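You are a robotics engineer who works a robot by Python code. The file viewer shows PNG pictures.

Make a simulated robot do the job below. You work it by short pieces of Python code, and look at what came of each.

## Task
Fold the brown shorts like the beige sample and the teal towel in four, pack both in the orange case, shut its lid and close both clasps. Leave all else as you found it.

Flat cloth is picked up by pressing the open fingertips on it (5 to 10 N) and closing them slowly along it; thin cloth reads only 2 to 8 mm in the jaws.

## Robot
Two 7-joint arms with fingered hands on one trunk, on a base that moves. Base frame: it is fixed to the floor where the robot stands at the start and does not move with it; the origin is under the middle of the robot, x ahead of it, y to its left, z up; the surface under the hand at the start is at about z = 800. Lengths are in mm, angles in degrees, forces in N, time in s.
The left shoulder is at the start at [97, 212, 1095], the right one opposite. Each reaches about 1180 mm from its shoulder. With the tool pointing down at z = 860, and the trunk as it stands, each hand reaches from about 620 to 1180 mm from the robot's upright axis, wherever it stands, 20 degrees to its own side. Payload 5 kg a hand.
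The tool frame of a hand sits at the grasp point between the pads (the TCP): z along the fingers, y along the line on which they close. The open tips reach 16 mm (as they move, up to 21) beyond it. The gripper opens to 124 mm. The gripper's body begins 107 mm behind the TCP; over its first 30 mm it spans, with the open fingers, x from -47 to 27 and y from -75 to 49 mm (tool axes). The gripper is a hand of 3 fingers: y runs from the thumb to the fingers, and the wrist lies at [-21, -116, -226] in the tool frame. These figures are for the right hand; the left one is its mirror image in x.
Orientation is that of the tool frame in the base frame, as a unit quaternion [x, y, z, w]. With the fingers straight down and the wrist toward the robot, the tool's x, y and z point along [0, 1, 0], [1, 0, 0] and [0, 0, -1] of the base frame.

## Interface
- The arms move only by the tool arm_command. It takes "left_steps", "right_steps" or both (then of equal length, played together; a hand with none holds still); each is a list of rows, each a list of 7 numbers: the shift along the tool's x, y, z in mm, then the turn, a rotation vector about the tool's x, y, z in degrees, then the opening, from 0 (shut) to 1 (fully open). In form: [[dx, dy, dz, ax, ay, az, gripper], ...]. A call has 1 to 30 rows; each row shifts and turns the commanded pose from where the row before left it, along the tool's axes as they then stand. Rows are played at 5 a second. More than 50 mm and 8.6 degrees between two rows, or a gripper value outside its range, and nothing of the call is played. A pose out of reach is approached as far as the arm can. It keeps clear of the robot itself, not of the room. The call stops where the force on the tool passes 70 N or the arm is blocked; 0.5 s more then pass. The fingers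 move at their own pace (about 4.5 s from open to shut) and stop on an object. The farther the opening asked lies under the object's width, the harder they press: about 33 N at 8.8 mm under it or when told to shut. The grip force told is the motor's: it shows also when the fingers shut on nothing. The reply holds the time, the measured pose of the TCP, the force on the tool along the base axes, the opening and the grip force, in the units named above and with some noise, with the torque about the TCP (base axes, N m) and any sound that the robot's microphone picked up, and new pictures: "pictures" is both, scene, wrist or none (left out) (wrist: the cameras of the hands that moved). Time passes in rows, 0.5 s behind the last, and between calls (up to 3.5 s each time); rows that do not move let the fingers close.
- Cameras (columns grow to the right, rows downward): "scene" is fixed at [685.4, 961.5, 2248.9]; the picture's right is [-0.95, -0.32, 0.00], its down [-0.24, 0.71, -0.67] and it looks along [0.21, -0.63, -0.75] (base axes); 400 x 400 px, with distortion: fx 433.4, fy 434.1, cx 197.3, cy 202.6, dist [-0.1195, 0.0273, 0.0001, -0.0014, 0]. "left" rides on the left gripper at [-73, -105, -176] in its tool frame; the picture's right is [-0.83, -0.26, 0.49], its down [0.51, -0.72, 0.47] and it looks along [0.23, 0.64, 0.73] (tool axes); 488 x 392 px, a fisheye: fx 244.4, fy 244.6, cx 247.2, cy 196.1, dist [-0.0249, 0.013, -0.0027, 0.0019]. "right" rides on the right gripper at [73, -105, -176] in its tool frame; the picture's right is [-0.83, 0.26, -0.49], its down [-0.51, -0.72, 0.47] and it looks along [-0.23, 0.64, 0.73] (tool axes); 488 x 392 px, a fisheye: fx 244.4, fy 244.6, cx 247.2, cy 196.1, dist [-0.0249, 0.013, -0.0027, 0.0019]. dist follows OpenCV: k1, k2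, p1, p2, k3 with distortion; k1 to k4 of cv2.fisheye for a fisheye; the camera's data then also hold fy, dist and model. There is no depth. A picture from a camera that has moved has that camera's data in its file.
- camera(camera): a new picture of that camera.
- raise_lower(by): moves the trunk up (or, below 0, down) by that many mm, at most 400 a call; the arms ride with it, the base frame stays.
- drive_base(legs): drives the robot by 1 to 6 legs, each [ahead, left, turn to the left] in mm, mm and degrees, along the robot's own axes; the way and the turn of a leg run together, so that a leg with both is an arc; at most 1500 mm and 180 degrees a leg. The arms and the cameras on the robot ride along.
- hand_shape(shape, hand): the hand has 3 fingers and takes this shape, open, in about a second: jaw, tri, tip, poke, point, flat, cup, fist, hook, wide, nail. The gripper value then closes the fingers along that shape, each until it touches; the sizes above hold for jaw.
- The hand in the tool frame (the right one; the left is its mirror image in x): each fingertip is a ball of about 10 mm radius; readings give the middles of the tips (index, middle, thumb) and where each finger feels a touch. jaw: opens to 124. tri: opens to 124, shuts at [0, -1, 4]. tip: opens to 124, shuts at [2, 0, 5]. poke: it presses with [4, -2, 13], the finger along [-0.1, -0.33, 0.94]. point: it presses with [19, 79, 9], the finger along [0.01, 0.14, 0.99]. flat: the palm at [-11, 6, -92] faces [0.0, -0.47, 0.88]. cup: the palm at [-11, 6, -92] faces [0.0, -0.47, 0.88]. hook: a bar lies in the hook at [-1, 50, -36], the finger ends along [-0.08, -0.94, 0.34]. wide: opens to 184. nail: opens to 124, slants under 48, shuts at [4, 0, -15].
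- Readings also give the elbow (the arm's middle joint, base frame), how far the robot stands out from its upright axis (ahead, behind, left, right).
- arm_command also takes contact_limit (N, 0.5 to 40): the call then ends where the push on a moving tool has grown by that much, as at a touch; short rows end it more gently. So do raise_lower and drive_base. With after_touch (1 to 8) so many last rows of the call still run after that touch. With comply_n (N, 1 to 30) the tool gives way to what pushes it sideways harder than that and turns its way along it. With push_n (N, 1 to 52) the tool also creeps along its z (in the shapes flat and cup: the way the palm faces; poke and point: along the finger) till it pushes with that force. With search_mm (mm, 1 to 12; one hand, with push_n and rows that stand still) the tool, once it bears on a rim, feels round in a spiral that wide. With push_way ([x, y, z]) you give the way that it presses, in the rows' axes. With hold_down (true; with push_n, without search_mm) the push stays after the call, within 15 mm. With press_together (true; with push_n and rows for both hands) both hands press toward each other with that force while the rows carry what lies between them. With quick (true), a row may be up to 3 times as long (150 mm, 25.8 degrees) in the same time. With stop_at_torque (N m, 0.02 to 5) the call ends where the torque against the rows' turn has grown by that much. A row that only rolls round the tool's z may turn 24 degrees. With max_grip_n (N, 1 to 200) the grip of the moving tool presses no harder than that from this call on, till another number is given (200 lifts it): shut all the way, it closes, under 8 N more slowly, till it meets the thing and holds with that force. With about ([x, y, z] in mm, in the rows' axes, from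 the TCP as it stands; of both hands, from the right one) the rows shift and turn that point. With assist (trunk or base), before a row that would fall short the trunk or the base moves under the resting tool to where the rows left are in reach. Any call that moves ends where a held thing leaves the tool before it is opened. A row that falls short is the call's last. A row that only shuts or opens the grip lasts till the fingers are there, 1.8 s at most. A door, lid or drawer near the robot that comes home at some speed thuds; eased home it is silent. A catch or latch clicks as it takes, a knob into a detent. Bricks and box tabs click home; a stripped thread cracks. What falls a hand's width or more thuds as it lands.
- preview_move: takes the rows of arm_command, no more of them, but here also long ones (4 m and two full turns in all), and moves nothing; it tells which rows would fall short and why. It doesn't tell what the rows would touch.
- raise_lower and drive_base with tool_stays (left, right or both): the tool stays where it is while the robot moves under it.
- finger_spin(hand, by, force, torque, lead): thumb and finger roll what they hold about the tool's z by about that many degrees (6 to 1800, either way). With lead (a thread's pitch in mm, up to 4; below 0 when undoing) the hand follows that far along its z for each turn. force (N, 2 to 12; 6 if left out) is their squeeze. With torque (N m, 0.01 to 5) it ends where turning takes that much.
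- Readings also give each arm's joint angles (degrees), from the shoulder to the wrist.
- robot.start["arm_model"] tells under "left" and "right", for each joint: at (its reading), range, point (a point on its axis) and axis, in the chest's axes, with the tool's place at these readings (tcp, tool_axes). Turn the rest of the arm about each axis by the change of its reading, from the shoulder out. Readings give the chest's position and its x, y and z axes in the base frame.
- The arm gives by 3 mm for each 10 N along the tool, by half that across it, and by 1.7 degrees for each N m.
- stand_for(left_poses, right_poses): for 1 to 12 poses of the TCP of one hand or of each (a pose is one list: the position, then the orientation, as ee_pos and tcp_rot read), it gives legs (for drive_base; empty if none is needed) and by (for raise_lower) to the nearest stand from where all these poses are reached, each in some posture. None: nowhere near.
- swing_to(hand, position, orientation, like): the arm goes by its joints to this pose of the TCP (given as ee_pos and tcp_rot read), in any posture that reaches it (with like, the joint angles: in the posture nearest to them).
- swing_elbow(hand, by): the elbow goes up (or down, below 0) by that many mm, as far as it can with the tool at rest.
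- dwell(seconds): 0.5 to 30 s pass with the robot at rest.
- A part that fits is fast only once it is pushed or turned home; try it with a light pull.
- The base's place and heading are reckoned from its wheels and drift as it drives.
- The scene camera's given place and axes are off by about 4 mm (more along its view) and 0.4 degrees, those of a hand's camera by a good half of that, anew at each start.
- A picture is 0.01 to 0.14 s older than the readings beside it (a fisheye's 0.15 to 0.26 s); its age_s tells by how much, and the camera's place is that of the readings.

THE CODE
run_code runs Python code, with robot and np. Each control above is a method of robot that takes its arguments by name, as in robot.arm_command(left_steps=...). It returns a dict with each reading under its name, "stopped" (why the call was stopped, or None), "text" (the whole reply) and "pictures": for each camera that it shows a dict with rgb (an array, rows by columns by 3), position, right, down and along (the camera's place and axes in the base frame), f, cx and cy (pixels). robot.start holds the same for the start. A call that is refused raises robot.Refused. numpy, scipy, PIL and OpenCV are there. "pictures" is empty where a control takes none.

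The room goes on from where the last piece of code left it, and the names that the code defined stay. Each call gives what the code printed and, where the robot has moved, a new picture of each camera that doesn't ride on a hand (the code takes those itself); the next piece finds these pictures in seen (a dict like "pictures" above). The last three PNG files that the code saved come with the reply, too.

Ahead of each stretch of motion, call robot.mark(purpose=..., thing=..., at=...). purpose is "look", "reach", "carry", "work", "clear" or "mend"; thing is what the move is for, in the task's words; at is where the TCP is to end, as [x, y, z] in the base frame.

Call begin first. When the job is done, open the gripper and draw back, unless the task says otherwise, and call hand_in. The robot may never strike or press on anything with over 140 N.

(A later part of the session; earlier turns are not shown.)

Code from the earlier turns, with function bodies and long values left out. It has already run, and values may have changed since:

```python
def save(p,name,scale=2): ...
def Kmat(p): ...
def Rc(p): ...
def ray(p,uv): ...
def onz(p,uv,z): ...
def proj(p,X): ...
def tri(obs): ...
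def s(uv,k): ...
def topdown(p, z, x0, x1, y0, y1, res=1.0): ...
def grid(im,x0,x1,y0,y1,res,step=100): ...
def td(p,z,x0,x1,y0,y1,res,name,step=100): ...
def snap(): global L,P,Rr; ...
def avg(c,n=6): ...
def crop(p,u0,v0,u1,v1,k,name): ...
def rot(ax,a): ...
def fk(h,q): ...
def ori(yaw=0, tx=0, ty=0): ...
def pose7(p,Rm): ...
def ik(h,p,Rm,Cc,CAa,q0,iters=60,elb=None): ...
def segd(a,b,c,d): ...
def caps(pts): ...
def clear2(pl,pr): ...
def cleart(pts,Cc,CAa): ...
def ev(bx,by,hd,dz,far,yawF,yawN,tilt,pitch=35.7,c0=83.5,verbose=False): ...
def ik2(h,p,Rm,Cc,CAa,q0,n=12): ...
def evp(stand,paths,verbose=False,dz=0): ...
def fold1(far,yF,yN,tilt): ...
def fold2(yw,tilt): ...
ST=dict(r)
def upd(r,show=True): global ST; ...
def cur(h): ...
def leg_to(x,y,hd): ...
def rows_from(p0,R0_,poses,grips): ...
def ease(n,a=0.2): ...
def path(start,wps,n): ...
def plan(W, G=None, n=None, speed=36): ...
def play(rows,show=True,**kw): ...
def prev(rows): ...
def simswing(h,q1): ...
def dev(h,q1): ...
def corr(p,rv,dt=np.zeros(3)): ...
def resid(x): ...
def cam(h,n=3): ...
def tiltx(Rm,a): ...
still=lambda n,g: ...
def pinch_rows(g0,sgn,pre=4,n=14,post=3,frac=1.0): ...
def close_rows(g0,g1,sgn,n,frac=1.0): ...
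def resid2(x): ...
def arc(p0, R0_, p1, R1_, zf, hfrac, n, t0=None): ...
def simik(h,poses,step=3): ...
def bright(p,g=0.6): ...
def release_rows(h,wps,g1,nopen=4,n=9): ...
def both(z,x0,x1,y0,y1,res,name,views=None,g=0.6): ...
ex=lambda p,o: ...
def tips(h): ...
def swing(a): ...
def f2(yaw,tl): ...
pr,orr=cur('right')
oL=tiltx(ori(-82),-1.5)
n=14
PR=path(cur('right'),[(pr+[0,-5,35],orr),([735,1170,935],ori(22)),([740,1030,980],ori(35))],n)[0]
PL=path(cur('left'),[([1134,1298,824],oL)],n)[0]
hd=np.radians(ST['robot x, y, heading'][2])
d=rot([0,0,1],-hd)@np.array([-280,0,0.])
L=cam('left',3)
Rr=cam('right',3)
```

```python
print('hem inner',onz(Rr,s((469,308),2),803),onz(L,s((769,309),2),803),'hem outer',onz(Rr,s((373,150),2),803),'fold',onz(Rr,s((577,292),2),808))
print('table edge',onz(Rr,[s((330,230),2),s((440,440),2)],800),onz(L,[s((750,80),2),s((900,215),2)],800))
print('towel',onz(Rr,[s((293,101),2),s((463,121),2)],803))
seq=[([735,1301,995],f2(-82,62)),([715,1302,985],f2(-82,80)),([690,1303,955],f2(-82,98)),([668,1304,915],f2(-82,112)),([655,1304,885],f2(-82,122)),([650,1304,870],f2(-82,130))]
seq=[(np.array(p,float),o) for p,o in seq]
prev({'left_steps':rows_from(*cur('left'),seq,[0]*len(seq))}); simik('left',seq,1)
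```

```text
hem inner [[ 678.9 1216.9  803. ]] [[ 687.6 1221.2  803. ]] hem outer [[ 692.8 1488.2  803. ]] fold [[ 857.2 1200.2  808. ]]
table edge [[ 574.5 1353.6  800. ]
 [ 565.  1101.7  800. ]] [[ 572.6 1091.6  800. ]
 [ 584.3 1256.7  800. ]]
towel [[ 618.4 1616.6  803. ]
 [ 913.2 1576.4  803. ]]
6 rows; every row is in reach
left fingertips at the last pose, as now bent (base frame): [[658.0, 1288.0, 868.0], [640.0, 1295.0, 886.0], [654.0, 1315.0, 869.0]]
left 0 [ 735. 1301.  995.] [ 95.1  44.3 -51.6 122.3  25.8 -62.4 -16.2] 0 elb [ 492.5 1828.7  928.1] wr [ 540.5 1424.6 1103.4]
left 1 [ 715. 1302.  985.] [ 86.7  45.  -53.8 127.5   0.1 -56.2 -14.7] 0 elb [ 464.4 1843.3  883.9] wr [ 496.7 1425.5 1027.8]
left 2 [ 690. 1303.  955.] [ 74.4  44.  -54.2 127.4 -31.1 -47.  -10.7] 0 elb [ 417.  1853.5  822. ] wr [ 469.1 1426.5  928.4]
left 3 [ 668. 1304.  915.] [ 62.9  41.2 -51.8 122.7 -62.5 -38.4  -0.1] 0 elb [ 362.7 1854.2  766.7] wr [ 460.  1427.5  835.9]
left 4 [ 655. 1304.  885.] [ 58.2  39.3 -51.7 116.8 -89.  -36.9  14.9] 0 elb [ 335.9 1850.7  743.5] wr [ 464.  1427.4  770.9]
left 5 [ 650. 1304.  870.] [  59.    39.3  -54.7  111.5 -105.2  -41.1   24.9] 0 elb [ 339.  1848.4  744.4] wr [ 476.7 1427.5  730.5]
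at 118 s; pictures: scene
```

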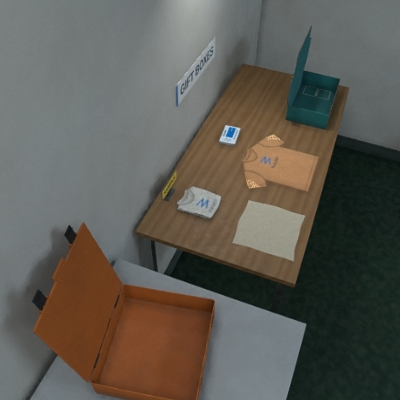

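```python
W={'left':[([738,1301,998],f2(-82,66)),([715,1302,985],f2(-82,88)),([688,1303,945],f2(-82,105)),([672,1304,900],f2(-82,112))]}
r=play(plan(W,n=18),contact_limit=None) if False else play(plan(W,n=18)); print(ST['left_elbow'])
L=cam('left',3);Rr=cam('right',3)
save(bright(L),'left.png');save(bright(Rr),'right.png');crop(bright(Rr),160,40,320,180,6,'a.png')
```

```text
t 121.7 stopped None base [-77.1, 1481.1, -19.6] chest [-5.0, 1449.0, 1105.4]
  left [671.7, 1303.9, 900.2] F [-0.4, -0.8, -0.3] open 11.2 grip 23.8 q [60.7, 40.2, -50.3, 121.0, -65.8, -36.4, 1.8]
  right [459.1, 1033.0, 980.5] F [0.3, 0.3, 0.0] open 91.4 grip 0.0 q [113.7, 66.8, -60.9, 117.2, 97.7, -71.2, -5.5]
  | left joints allow a turn about the tool's z of: [160.0, -170.0]
[351.1, 1851.0, 756.1]
at 124 s; pictures: scene, left.png, right.png, a.png
```

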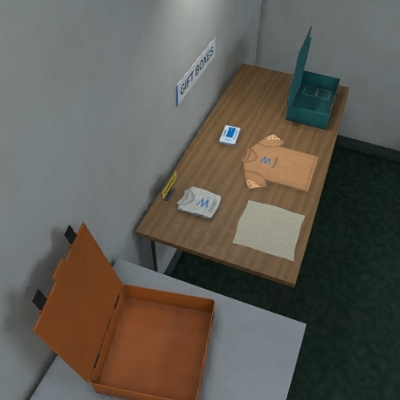

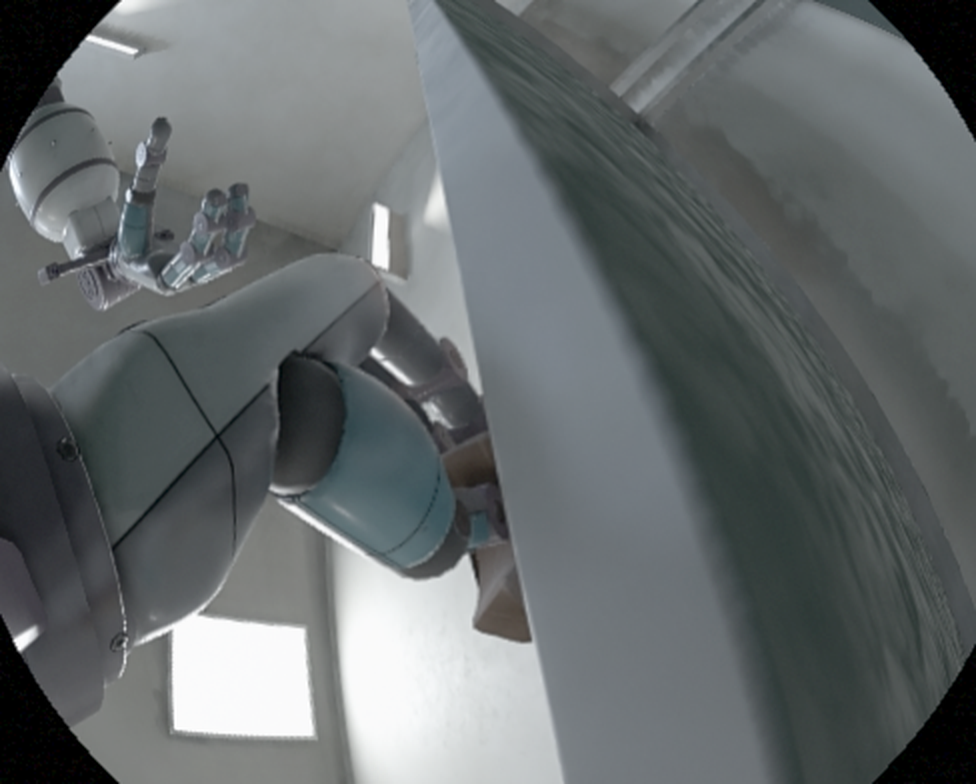

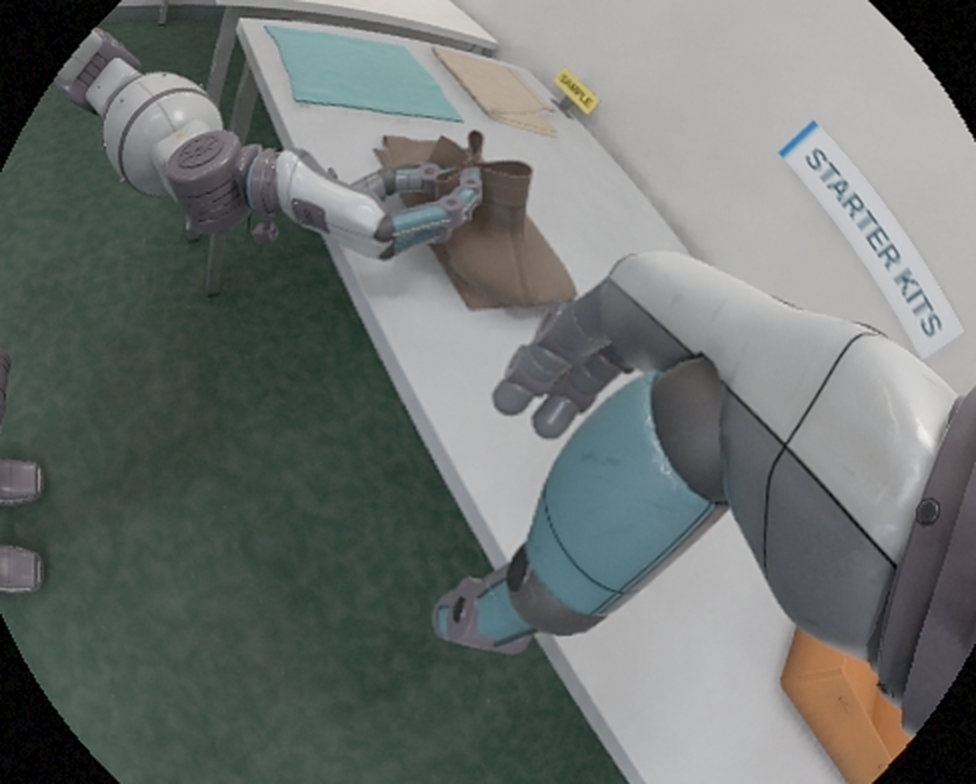

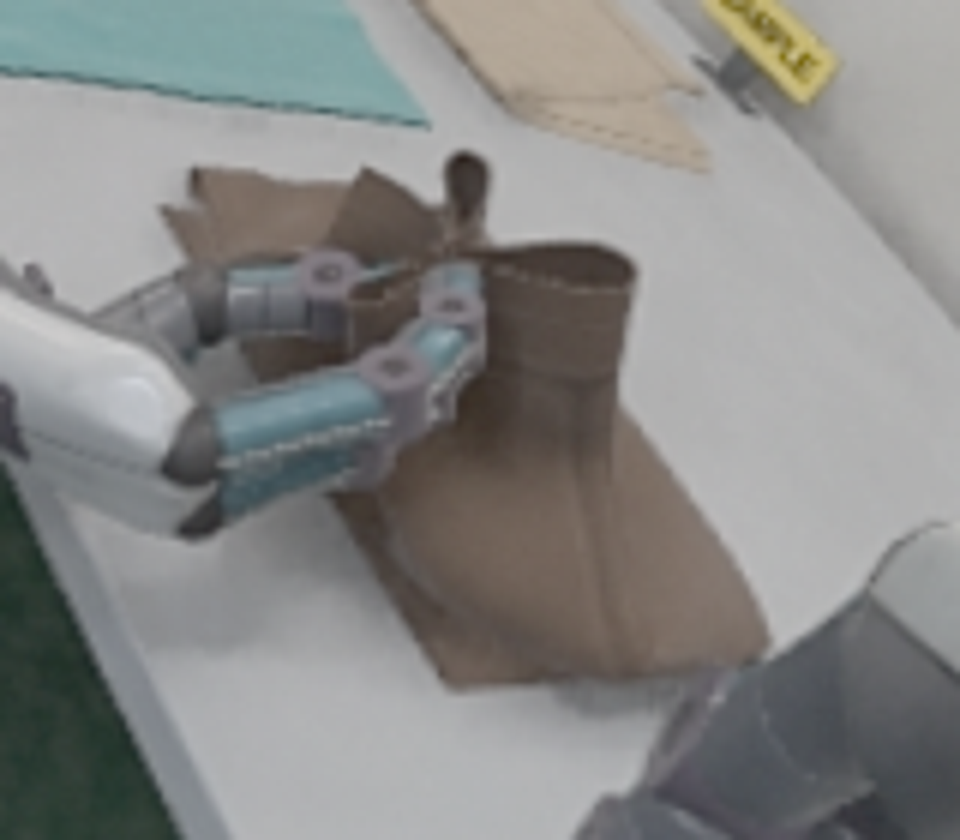

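```python
robot.mark(purpose="mend",thing="brown shorts",at=[800,1303,1010])
W={'left':[([715,1303,965],f2(-82,116)),([800,1303,1010],f2(-82,122))]}
rows=plan(W,n=10); o=prev(rows); simik('left',path(cur('left'),W['left'],10)[0],5)
if 'every row is in reach' in o['text']:
    r=play(rows); print(ST['left_elbow'])
    Rr=cam('right',3);crop(bright(Rr),160,30,340,180,6,'a.png')
    L=cam('left',2);save(bright(L),'left.png')
```

```text
10 rows; every row is in reach
left fingertips at the last pose, as now bent (base frame): [[807.0, 1287.0, 1007.0], [793.0, 1294.0, 1026.0], [804.0, 1315.0, 1008.0]]
left 4 [ 721.4 1303.   970.4] [ 68.   40.5 -48.2 118.1 -61.7 -32.9   0.6] 0 elb [ 390.2 1840.2  783.6] wr [ 520.3 1426.6  875.1]
left 9 [ 800. 1303. 1010.] [ 72.6  37.6 -43.9 107.4 -73.3 -24.2  11.8] 0 elb [ 415.7 1811.8  793.4] wr [ 609.  1426.5  895.8]
t 127.3 stopped None base [-77.3, 1481.0, -19.6] chest [-6.9, 1449.0, 1105.7]
  left [797.6, 1303.4, 1012.1] F [-0.1, -0.6, -1.2] open 11.2 grip 23.5 q [72.2, 37.3, -43.5, 107.5, -73.3, -24.4, 11.6]
  right [457.7, 1032.9, 981.2] F [0.3, -0.1, 0.2] open 91.4 grip 0.1 q [113.7, 66.8, -60.9, 117.2, 97.6, -71.2, -5.5]
  | left joints allow a turn about the tool's z of: [180.0, 0.0]
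  | the left forearm leant on something, up to 22 N
[414.1, 1810.0, 790.9]
at 128 s; pictures: scene, a.png, left.png
```

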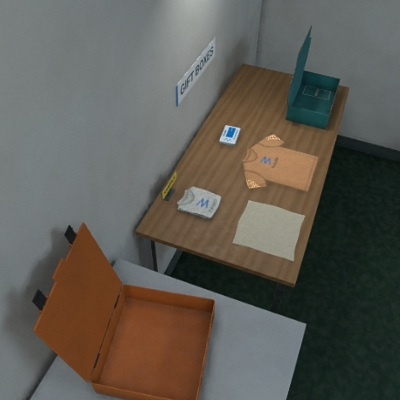

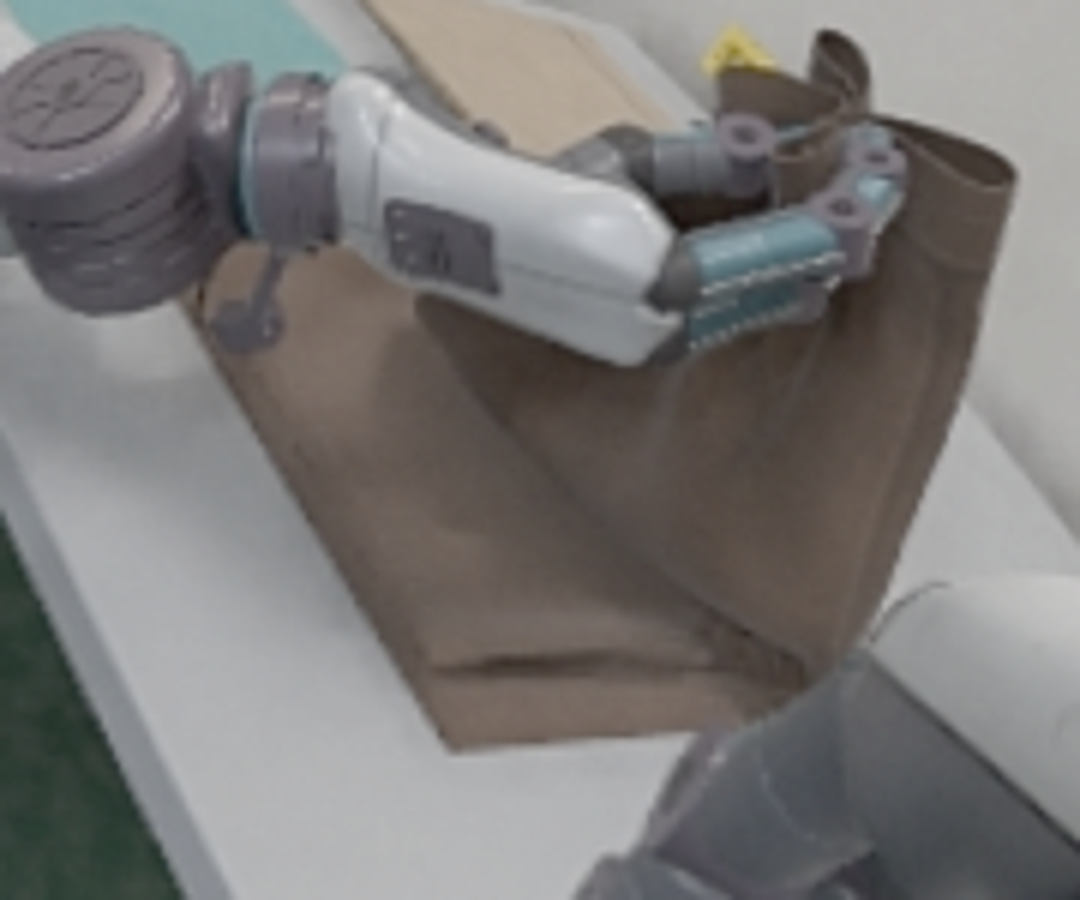

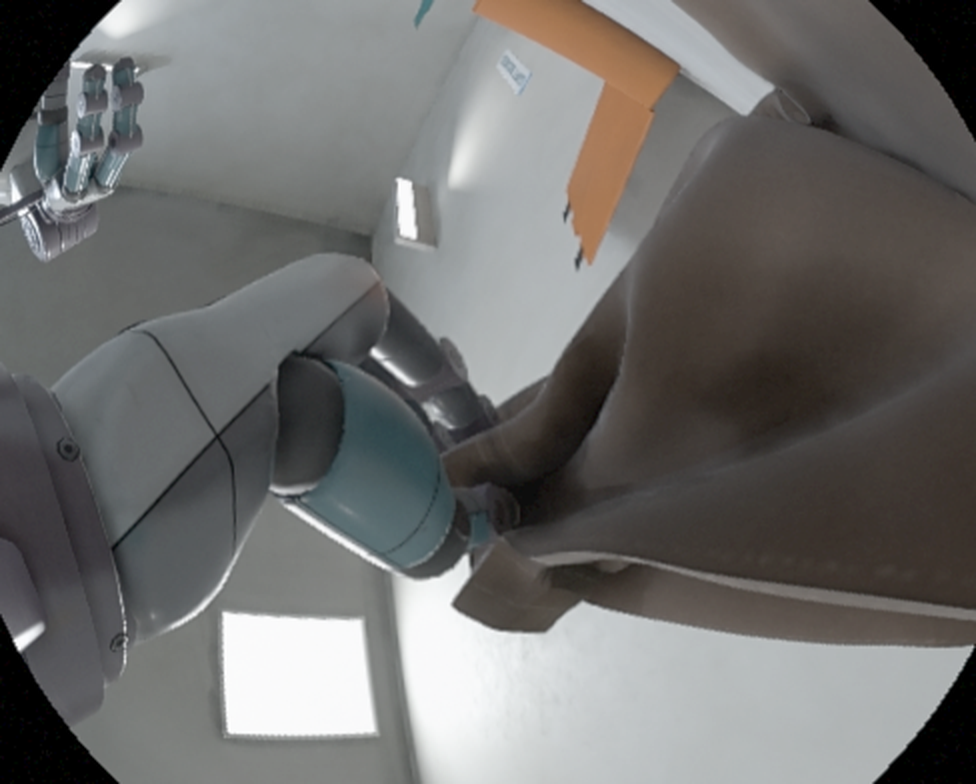

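```python
def table_d(p):
    # distance of points to the table slab (top z=800, front edge slightly skew)
    p=np.atleast_2d(p); ex=585+0.048*(p[:,1]-1300)+TOFF
    dx=np.maximum(ex-p[:,0],0); dz=np.maximum(np.maximum(p[:,2]-800,765-p[:,2]),0); return np.hypot(dx,dz)
TOFF=0
def check(h,poses,step=1):
    Cc=np.array(ST['chest position']);CAa=np.array(ST['chest axes']).T; q=ST[h+'_joint angles']; out=[]
    for p,o in poses:
        q,e,pts=ik(h,p,o,Cc,CAa,q); t=np.linspace(0,1,12)[:,None]
        fa=np.r_[pts[3]+(pts[4]-pts[3])*t,pts[4]+(pts[5]-pts[4])*t]
        cm=p+o@np.array([-73 if h=='left' else 73,-105,-176.])
        out.append((round(e),round(table_d(fa).min()),round(table_d(cm).min())))
    print(h,'(ik err, forearm axis to table, camera to table)',out[step-1::step]+out[-1:])
check('left',[cur('left')])
robot.mark(purpose="work",thing="brown shorts",at=[655,1303,893])
W={'left':[([762,1303,1016],f2(-82,113)),([720,1303,992],f2(-82,108)),([682,1303,948],f2(-82,110)),([655,1304,893],f2(-82,112))]}
check('left',path(cur('left'),W['left'],13)[0])
r=play(plan(W,n=13)); print(ST['left_elbow'])
Rr=cam('right',3);crop(bright(Rr),160,30,340,180,6,'a.png')
print('hem inner',onz(Rr,s((469,308),2),803))
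```

```text
left (ik err, forearm axis to table, camera to table) [(0, 71, 45), (0, 71, 45)]
left (ik err, forearm axis to table, camera to table) [(0, 78, 49), (0, 91, 56), (0, 109, 64), (0, 123, 68), (0, 132, 63), (0, 139, 55), (0, 142, 45), (0, 143, 39), (0, 142, 42), (0, 141, 50), (0, 142, 57), (0, 144, 62), (0, 145, 65), (0, 145, 65)]
t 131.5 stopped None base [-77.1, 1481.0, -19.6] chest [-5.2, 1449.0, 1105.5]
  left [657.3, 1306.1, 890.5] F [-0.1, -1.2, -0.6] open 11.2 grip 23.7 q [60.2, 41.0, -52.0, 122.1, -67.1, -38.1, 2.8]
  right [459.2, 1033.1, 980.4] F [-0.1, 0.3, -0.3] open 91.4 grip 0.1 q [113.7, 66.8, -60.9, 117.2, 97.7, -71.2, -5.5]
  | left joints allow a turn about the tool's z of: [160.0, -170.0]
  | the left forearm leant on something, up to 13 N
[347.0, 1858.0, 757.0]
hem inner [[ 678.8 1216.8  803. ]]
at 132 s; pictures: scene, a.png
```

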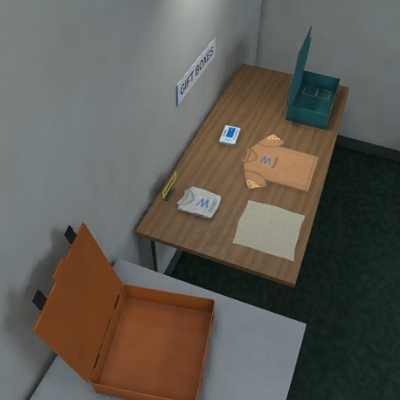

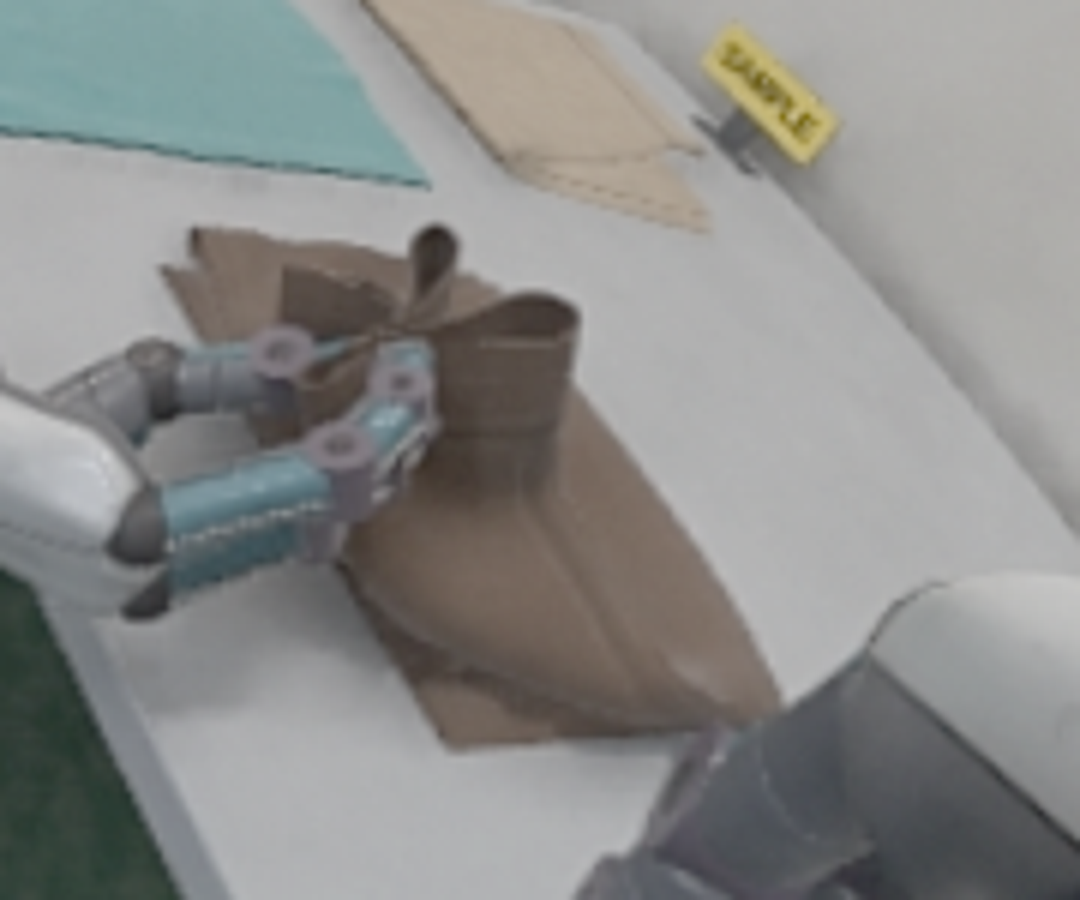

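```python
r=play(plan({'left':[([632,1306,886],f2(-82,120))]},n=5),contact_limit=5)
Rr=cam('right',3);crop(bright(Rr),160,30,340,180,6,'a.png')
if not r['stopped']:
    robot.mark(purpose="clear",thing="brown shorts",at=[530,1310,900])
    pl,ol=cur('left')
    ps=[(pl+[-1*i,0,0],ol) for i in range(1,5)]+path((pl+[-4,0,0],ol),[([585,1307,872],f2(-82,118)),([530,1310,890],f2(-82,100))],9)[0]
    check('left',ps,3)
    r=play({'left_steps':rows_from(pl,ol,ps,[0.45]*len(ps))},max_grip_n=200)
    Rr=cam('right',4);crop(bright(Rr),160,30,340,180,6,'b.png'); both(812,560,1000,1150,1580,0.6,'td.png',views=[Rr])
```

```text
t 133.4 stopped None base [-77.1, 1481.1, -19.6] chest [-5.2, 1449.1, 1105.8]
  left [632.1, 1305.8, 886.5] F [0.5, -0.9, -0.6] open 11.2 grip 24.0 q [57.9, 40.5, -53.5, 120.4, -83.9, -38.8, 10.1]
  right [459.2, 1033.1, 980.3] F [-0.2, 0.6, 0.1] open 91.4 grip 0.1 q [113.7, 66.8, -60.9, 117.2, 97.7, -71.2, -5.5]
  | left joints allow a turn about the tool's z of: [170.0, -160.0]
left (ik err, forearm axis to table, camera to table) [(0, 157, 78), (0, 186, 110), (0, 240, 163), (0, 280, 210), (0, 282, 216)]
t 136.6 stopped None base [-77.1, 1481.0, -19.6] chest [-5.1, 1448.9, 1105.1]
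  left [529.9, 1309.9, 888.7] F [-0.4, -0.3, 0.1] open 56.5 grip 0.1 q [53.3, 38.7, -55.4, 138.9, -51.7, -51.5, -16.2]
  right [459.2, 1033.1, 980.2] F [-0.1, 0.0, -0.5] open 91.4 grip 0.1 q [113.8, 66.8, -60.8, 117.2, 97.7, -71.3, -5.4]
  | left joints allow a turn about the tool's z of: [80.0, -200.0]
at 137 s; pictures: scene, a.png, b.png, td.png
```

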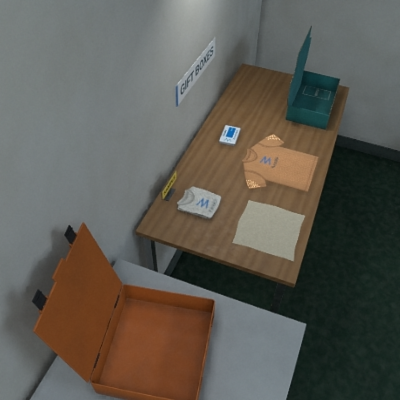

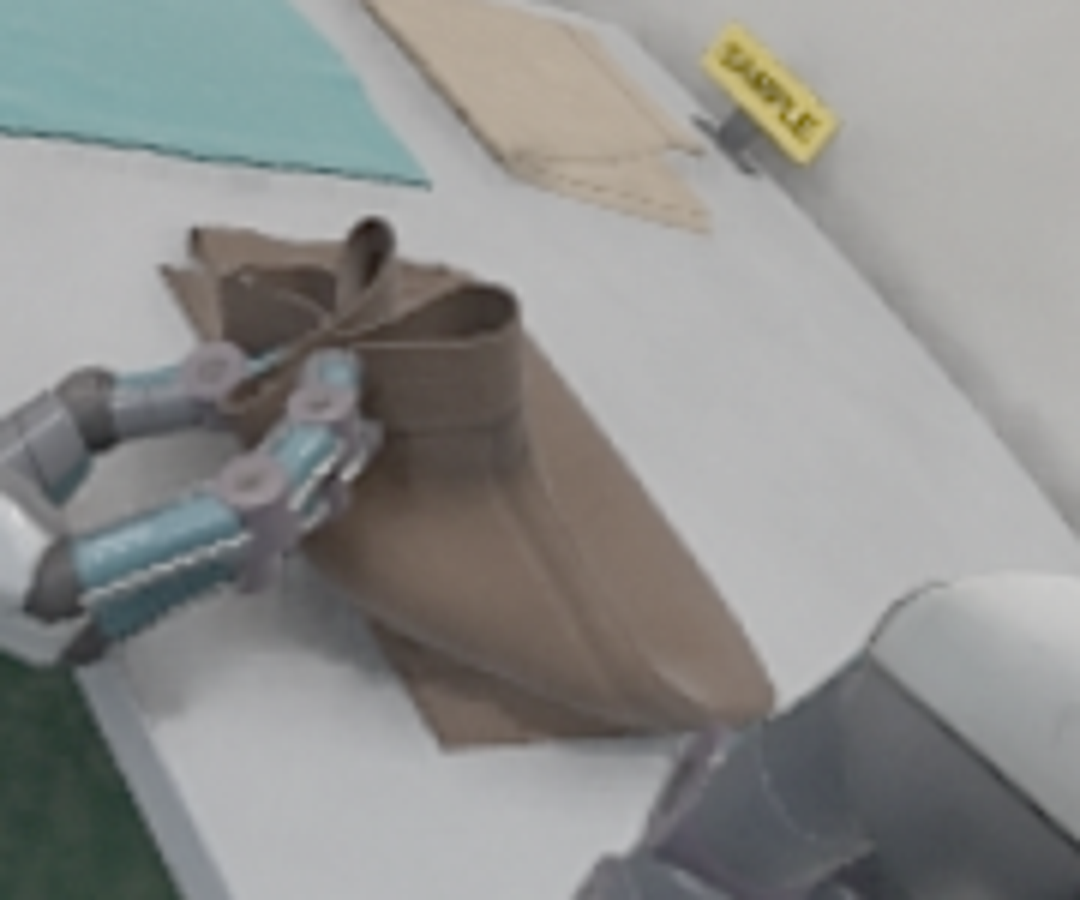

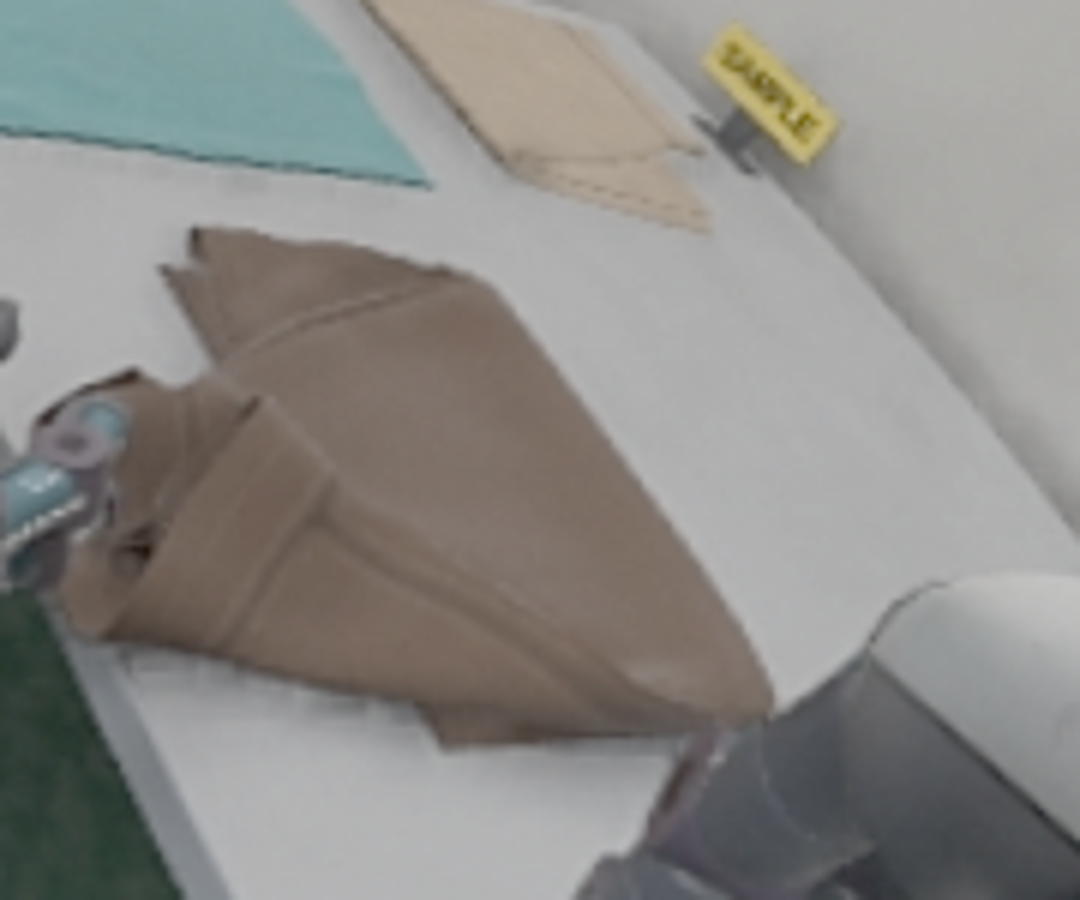

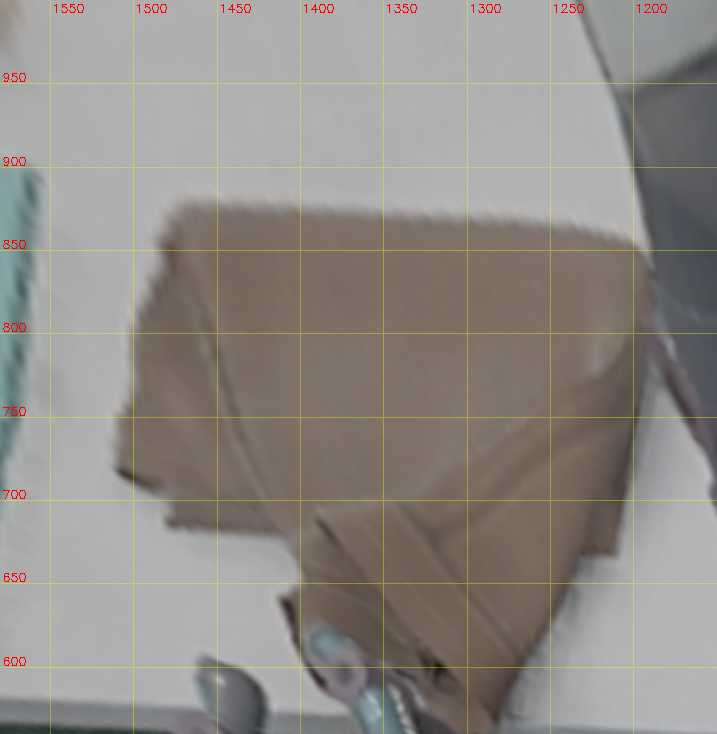

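```python
robot.mark(purpose="mend",thing="brown shorts",at=[690,1430,890])
W={'left':[([530,1335,950],f2(-75,75)),([600,1400,960],f2(-62,35)),([680,1445,905],ori(-50))]}
rows=plan(W,{'left':0.3},n=22); o=prev(rows); check('left',path(cur('left'),W['left'],22)[0],2)
if 'every row is in reach' in o['text']:
    r=play(rows); print(ST['left_elbow'])
    L=cam('left',4);Rr=cam('right',4);crop(bright(Rr),160,30,340,180,6,'b.png');save(bright(L),'left.png'); both(815,540,950,1150,1580,0.6,'td.png')
```

```text
22 rows; left hand would fall short: row 4, 5, 6, 7, 8, 9, 10, 11, 12, 13, 14, 15 (row 4: joint 4 at its end (1 is at the shoulder); short by 14.0 mm and 5.0 degrees; another posture of the arm reaches the last pose; with assist the robot looks for a place from which the rows are in reach)
left fingertips at the last pose, as now bent (base frame): [[699.0, 1410.0, 901.0], [716.0, 1426.0, 901.0], [655.0, 1474.0, 902.0]]
left (ik err, forearm axis to table, camera to table) [(2, 279, 224), (31, 282, 244), (59, 285, 270), (67, 256, 288), (49, 224, 295), (21, 215, 297), (0, 202, 302), (0, 163, 303), (0, 139, 296), (0, 123, 287), (0, 116, 283), (0, 116, 283)]
at 137 s; pictures: scene
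```

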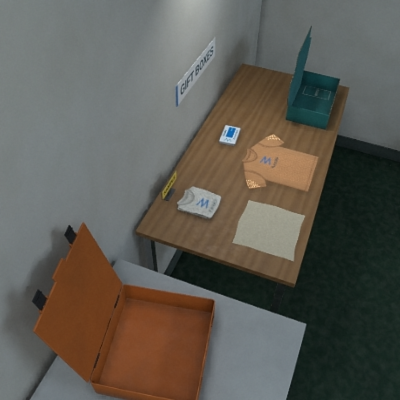

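```python
W={'left':[([575,1315,935],f2(-82,90)),([650,1350,950],f2(-75,55)),([685,1410,935],f2(-62,22)),([685,1445,905],ori(-52))]}
rows=plan(W,{'left':0.3},n=22); o=prev(rows); check('left',path(cur('left'),W['left'],22)[0],2)
if 'every row is in reach' in o['text']:
    r=play(rows); print(ST['left_elbow'])
    L=cam('left',4);Rr=cam('right',4);crop(bright(Rr),160,30,340,180,6,'b.png');save(bright(L),'left.png'); both(815,540,950,1150,1580,0.6,'td.png')
```

```text
22 rows; every row is in reach
left fingertips at the last pose, as now bent (base frame): [[702.0, 1409.0, 901.0], [720.0, 1425.0, 901.0], [661.0, 1475.0, 902.0]]
left (ik err, forearm axis to table, camera to table) [(0, 259, 205), (3, 220, 194), (0, 194, 196), (0, 180, 205), (0, 174, 220), (0, 169, 235), (0, 167, 249), (0, 165, 264), (0, 161, 277), (0, 156, 282), (0, 154, 283), (0, 154, 283)]
t 141.3 stopped None base [-77.1, 1481.1, -19.6] chest [-5.3, 1449.2, 1106.0]
  left [684.9, 1444.7, 906.0] F [0.4, 0.0, 0.0] open 38.9 grip 0.1 q [80.4, 43.9, -23.2, 114.9, 61.7, -92.0, 9.7]
  right [459.2, 1033.2, 980.4] F [-0.1, 0.6, -0.2] open 91.4 grip 0.0 q [113.7, 66.8, -60.9, 117.2, 97.6, -71.2, -5.5]
  | left joints allow a turn about the tool's z of: [190.0, -150.0]
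[447.0, 1853.0, 864.8]
at 141 s; pictures: scene, b.png, left.png, td.png
```

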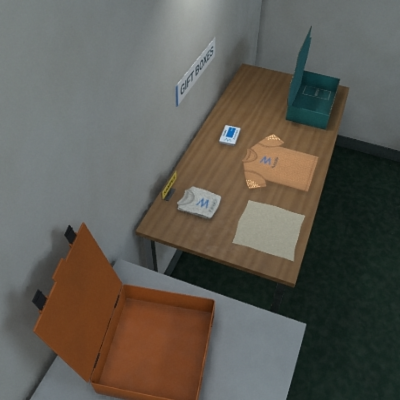

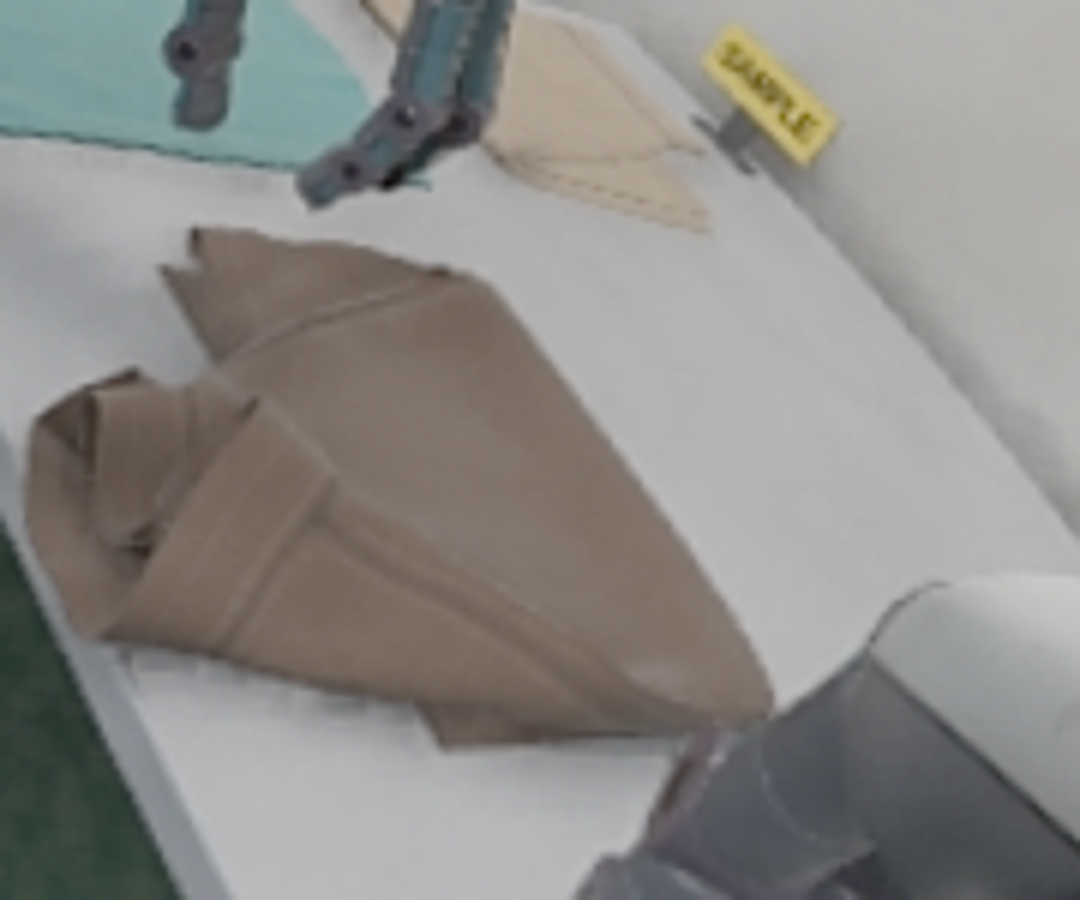

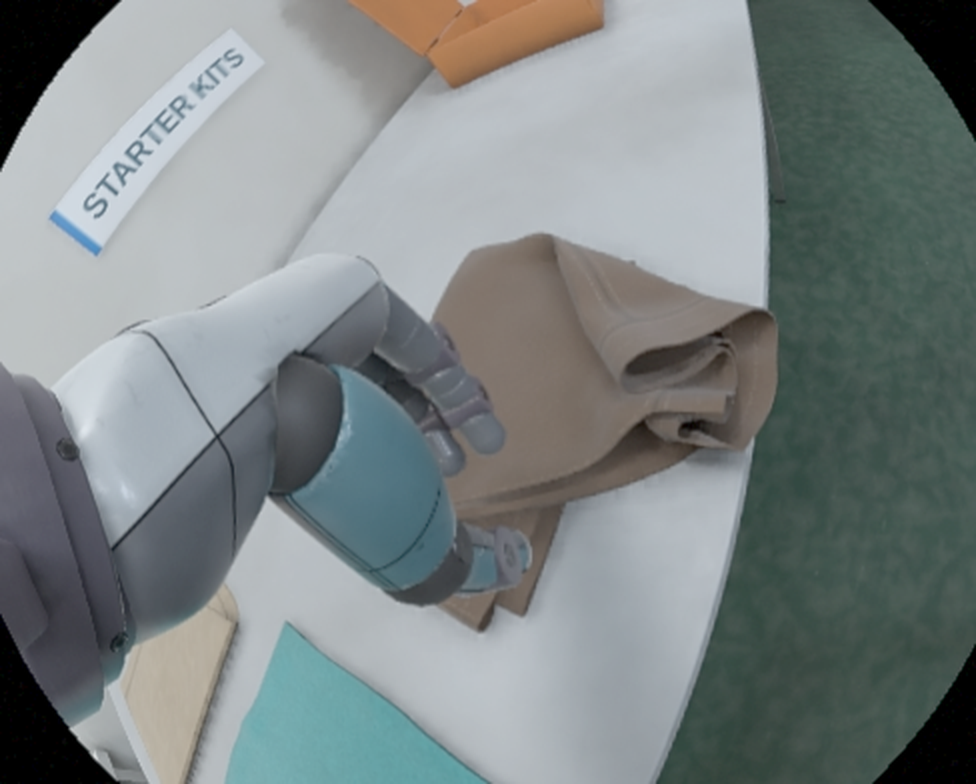

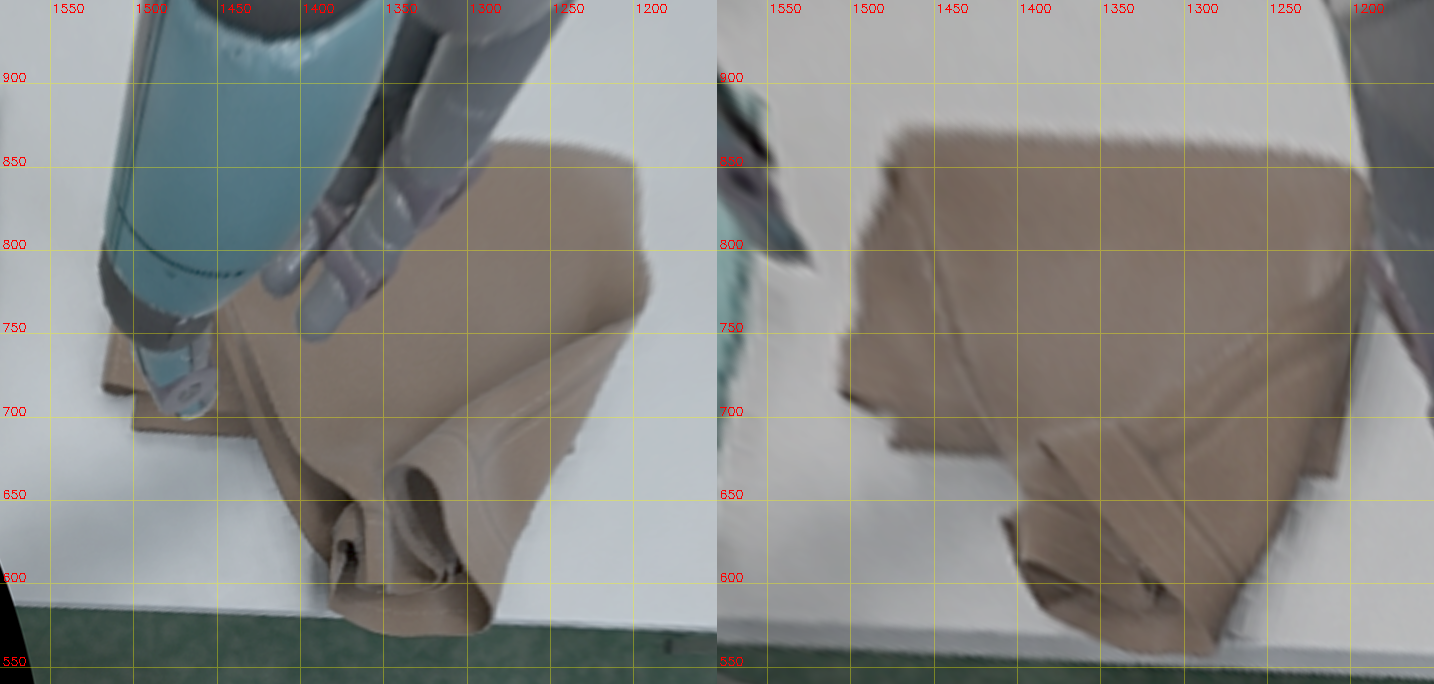

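```python
L=cam('left',10);Rr=cam('right',10)
crop(bright(L),265,105,400,260,7,'a.png');crop(bright(Rr),160,80,250,160,11,'b.png')
r6=lambda u,v:np.array([160+(u+.5)/6-.5,30+(v+.5)/6-.5])
print('loop tip',tri([(L,s((622,378),2)),(Rr,r6(258,398))]))
print('right wall',tri([(L,s((773,316),2)),(Rr,r6(105,638))]))
print('top corner',tri([(L,s((731,412),2)),(Rr,r6(95,390))]))
print('left curl',tri([(L,s((690,440),2)),(Rr,r6(135,370))]))
print('hem outer',tri([(L,s((523,616),2)),(Rr,r6(161,266))]))
```

```text
loop tip (array([ 656.3, 1356.2,  844.4]), [0.9, 0.5])
right wall (array([ 571.5, 1285.8,  807.8]), [0.7, 0.4])
top corner (array([ 592.9, 1371. ,  840.4]), [1.3, 0.7])
left curl (array([ 616.1, 1385.6,  835.3]), [2.8, 1.4])
hem outer (array([ 702.6, 1501.9,  795.5]), [0.1, 0.0])
at 141 s; pictures: a.png, b.png
```

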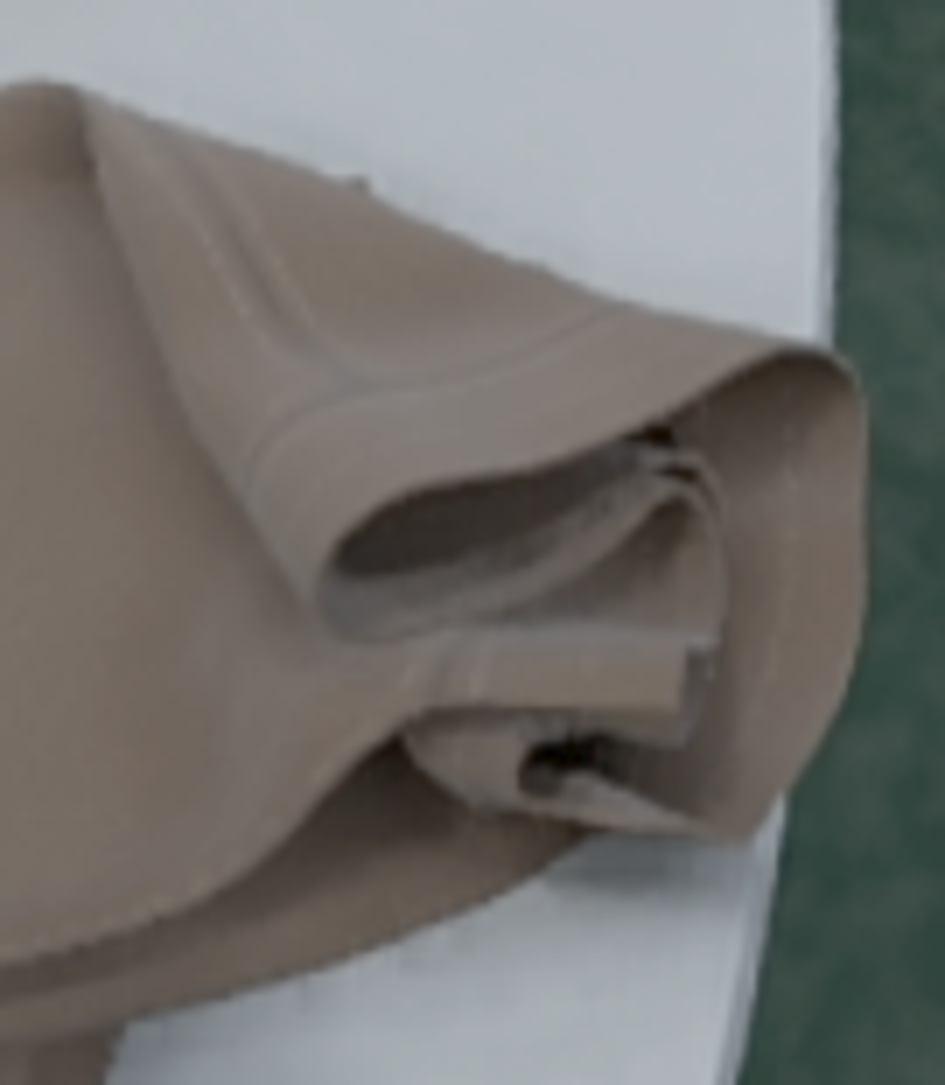

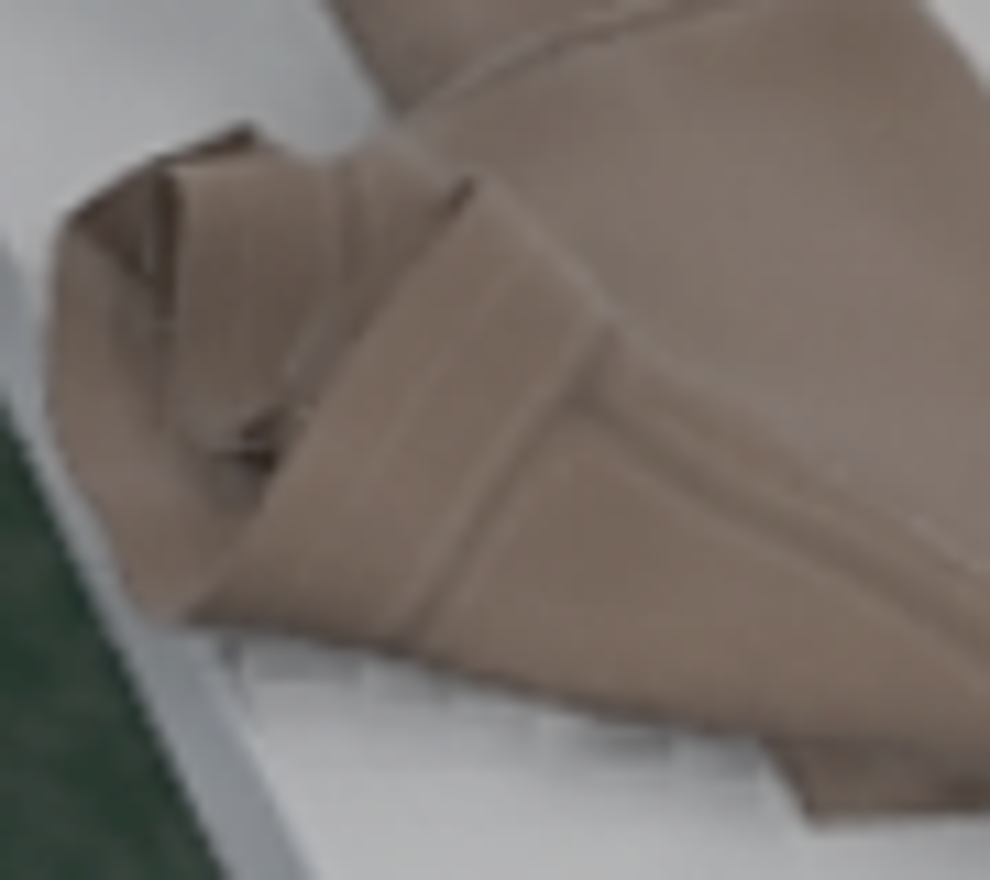

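```python
robot.mark(purpose="mend",thing="brown shorts",at=[625,1205,830])
o1=ori(-80)
W={'left':[([702,1412,862],ori(-72)),([698,1395,838],o1),([672,1335,834],o1),([645,1270,829],o1),([625,1215,828],o1)]}
rows=plan(W,{'left':0.15},n=24); o=prev(rows); check('left',path(cur('left'),W['left'],24)[0],3)
if 'every row is in reach' in o['text']:
    r=play(rows); print(ST['left_elbow'])
    L=cam('left',4);Rr=cam('right',4);crop(bright(Rr),160,30,340,180,6,'b.png');save(bright(L),'left.png'); both(812,540,950,1150,1580,0.6,'td.png')
```

```text
24 rows; every row is in reach
left fingertips at the last pose, as now bent (base frame): [[621.0, 1186.0, 823.0], [644.0, 1189.0, 823.0], [619.0, 1244.0, 825.0]]
left (ik err, forearm axis to table, camera to table) [(0, 153, 275), (0, 141, 255), (0, 125, 230), (0, 113, 212), (0, 108, 210), (0, 103, 208), (0, 100, 209), (0, 100, 210), (0, 100, 210)]
t 146.1 stopped stopped in row 23 (left hand): the held thing left the tool; the commanded pose is now the measured one base [-77.1, 1481.0, -19.6] chest [-5.4, 1448.8, 1106.0]
  left [628.7, 1226.2, 828.8] F [0.3, 0.2, -0.2] open 18.4 grip 0.1 q [85.1, 24.6, -38.1, 103.7, 60.7, -87.3, -7.7]
  right [459.1, 1032.9, 980.3] F [-0.2, 0.5, 0.0] open 91.4 grip 0.0 q [113.7, 66.8, -60.9, 117.2, 97.6, -71.2, -5.5]
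  | left joints allow a turn about the tool's z of: [170.0, -80.0]
  | stopped in row 23 (left hand): the held thing left the tool; the commanded pose is now the measured one
[477.0, 1691.1, 826.0]
at 149 s; pictures: scene, b.png, left.png, td.png
```

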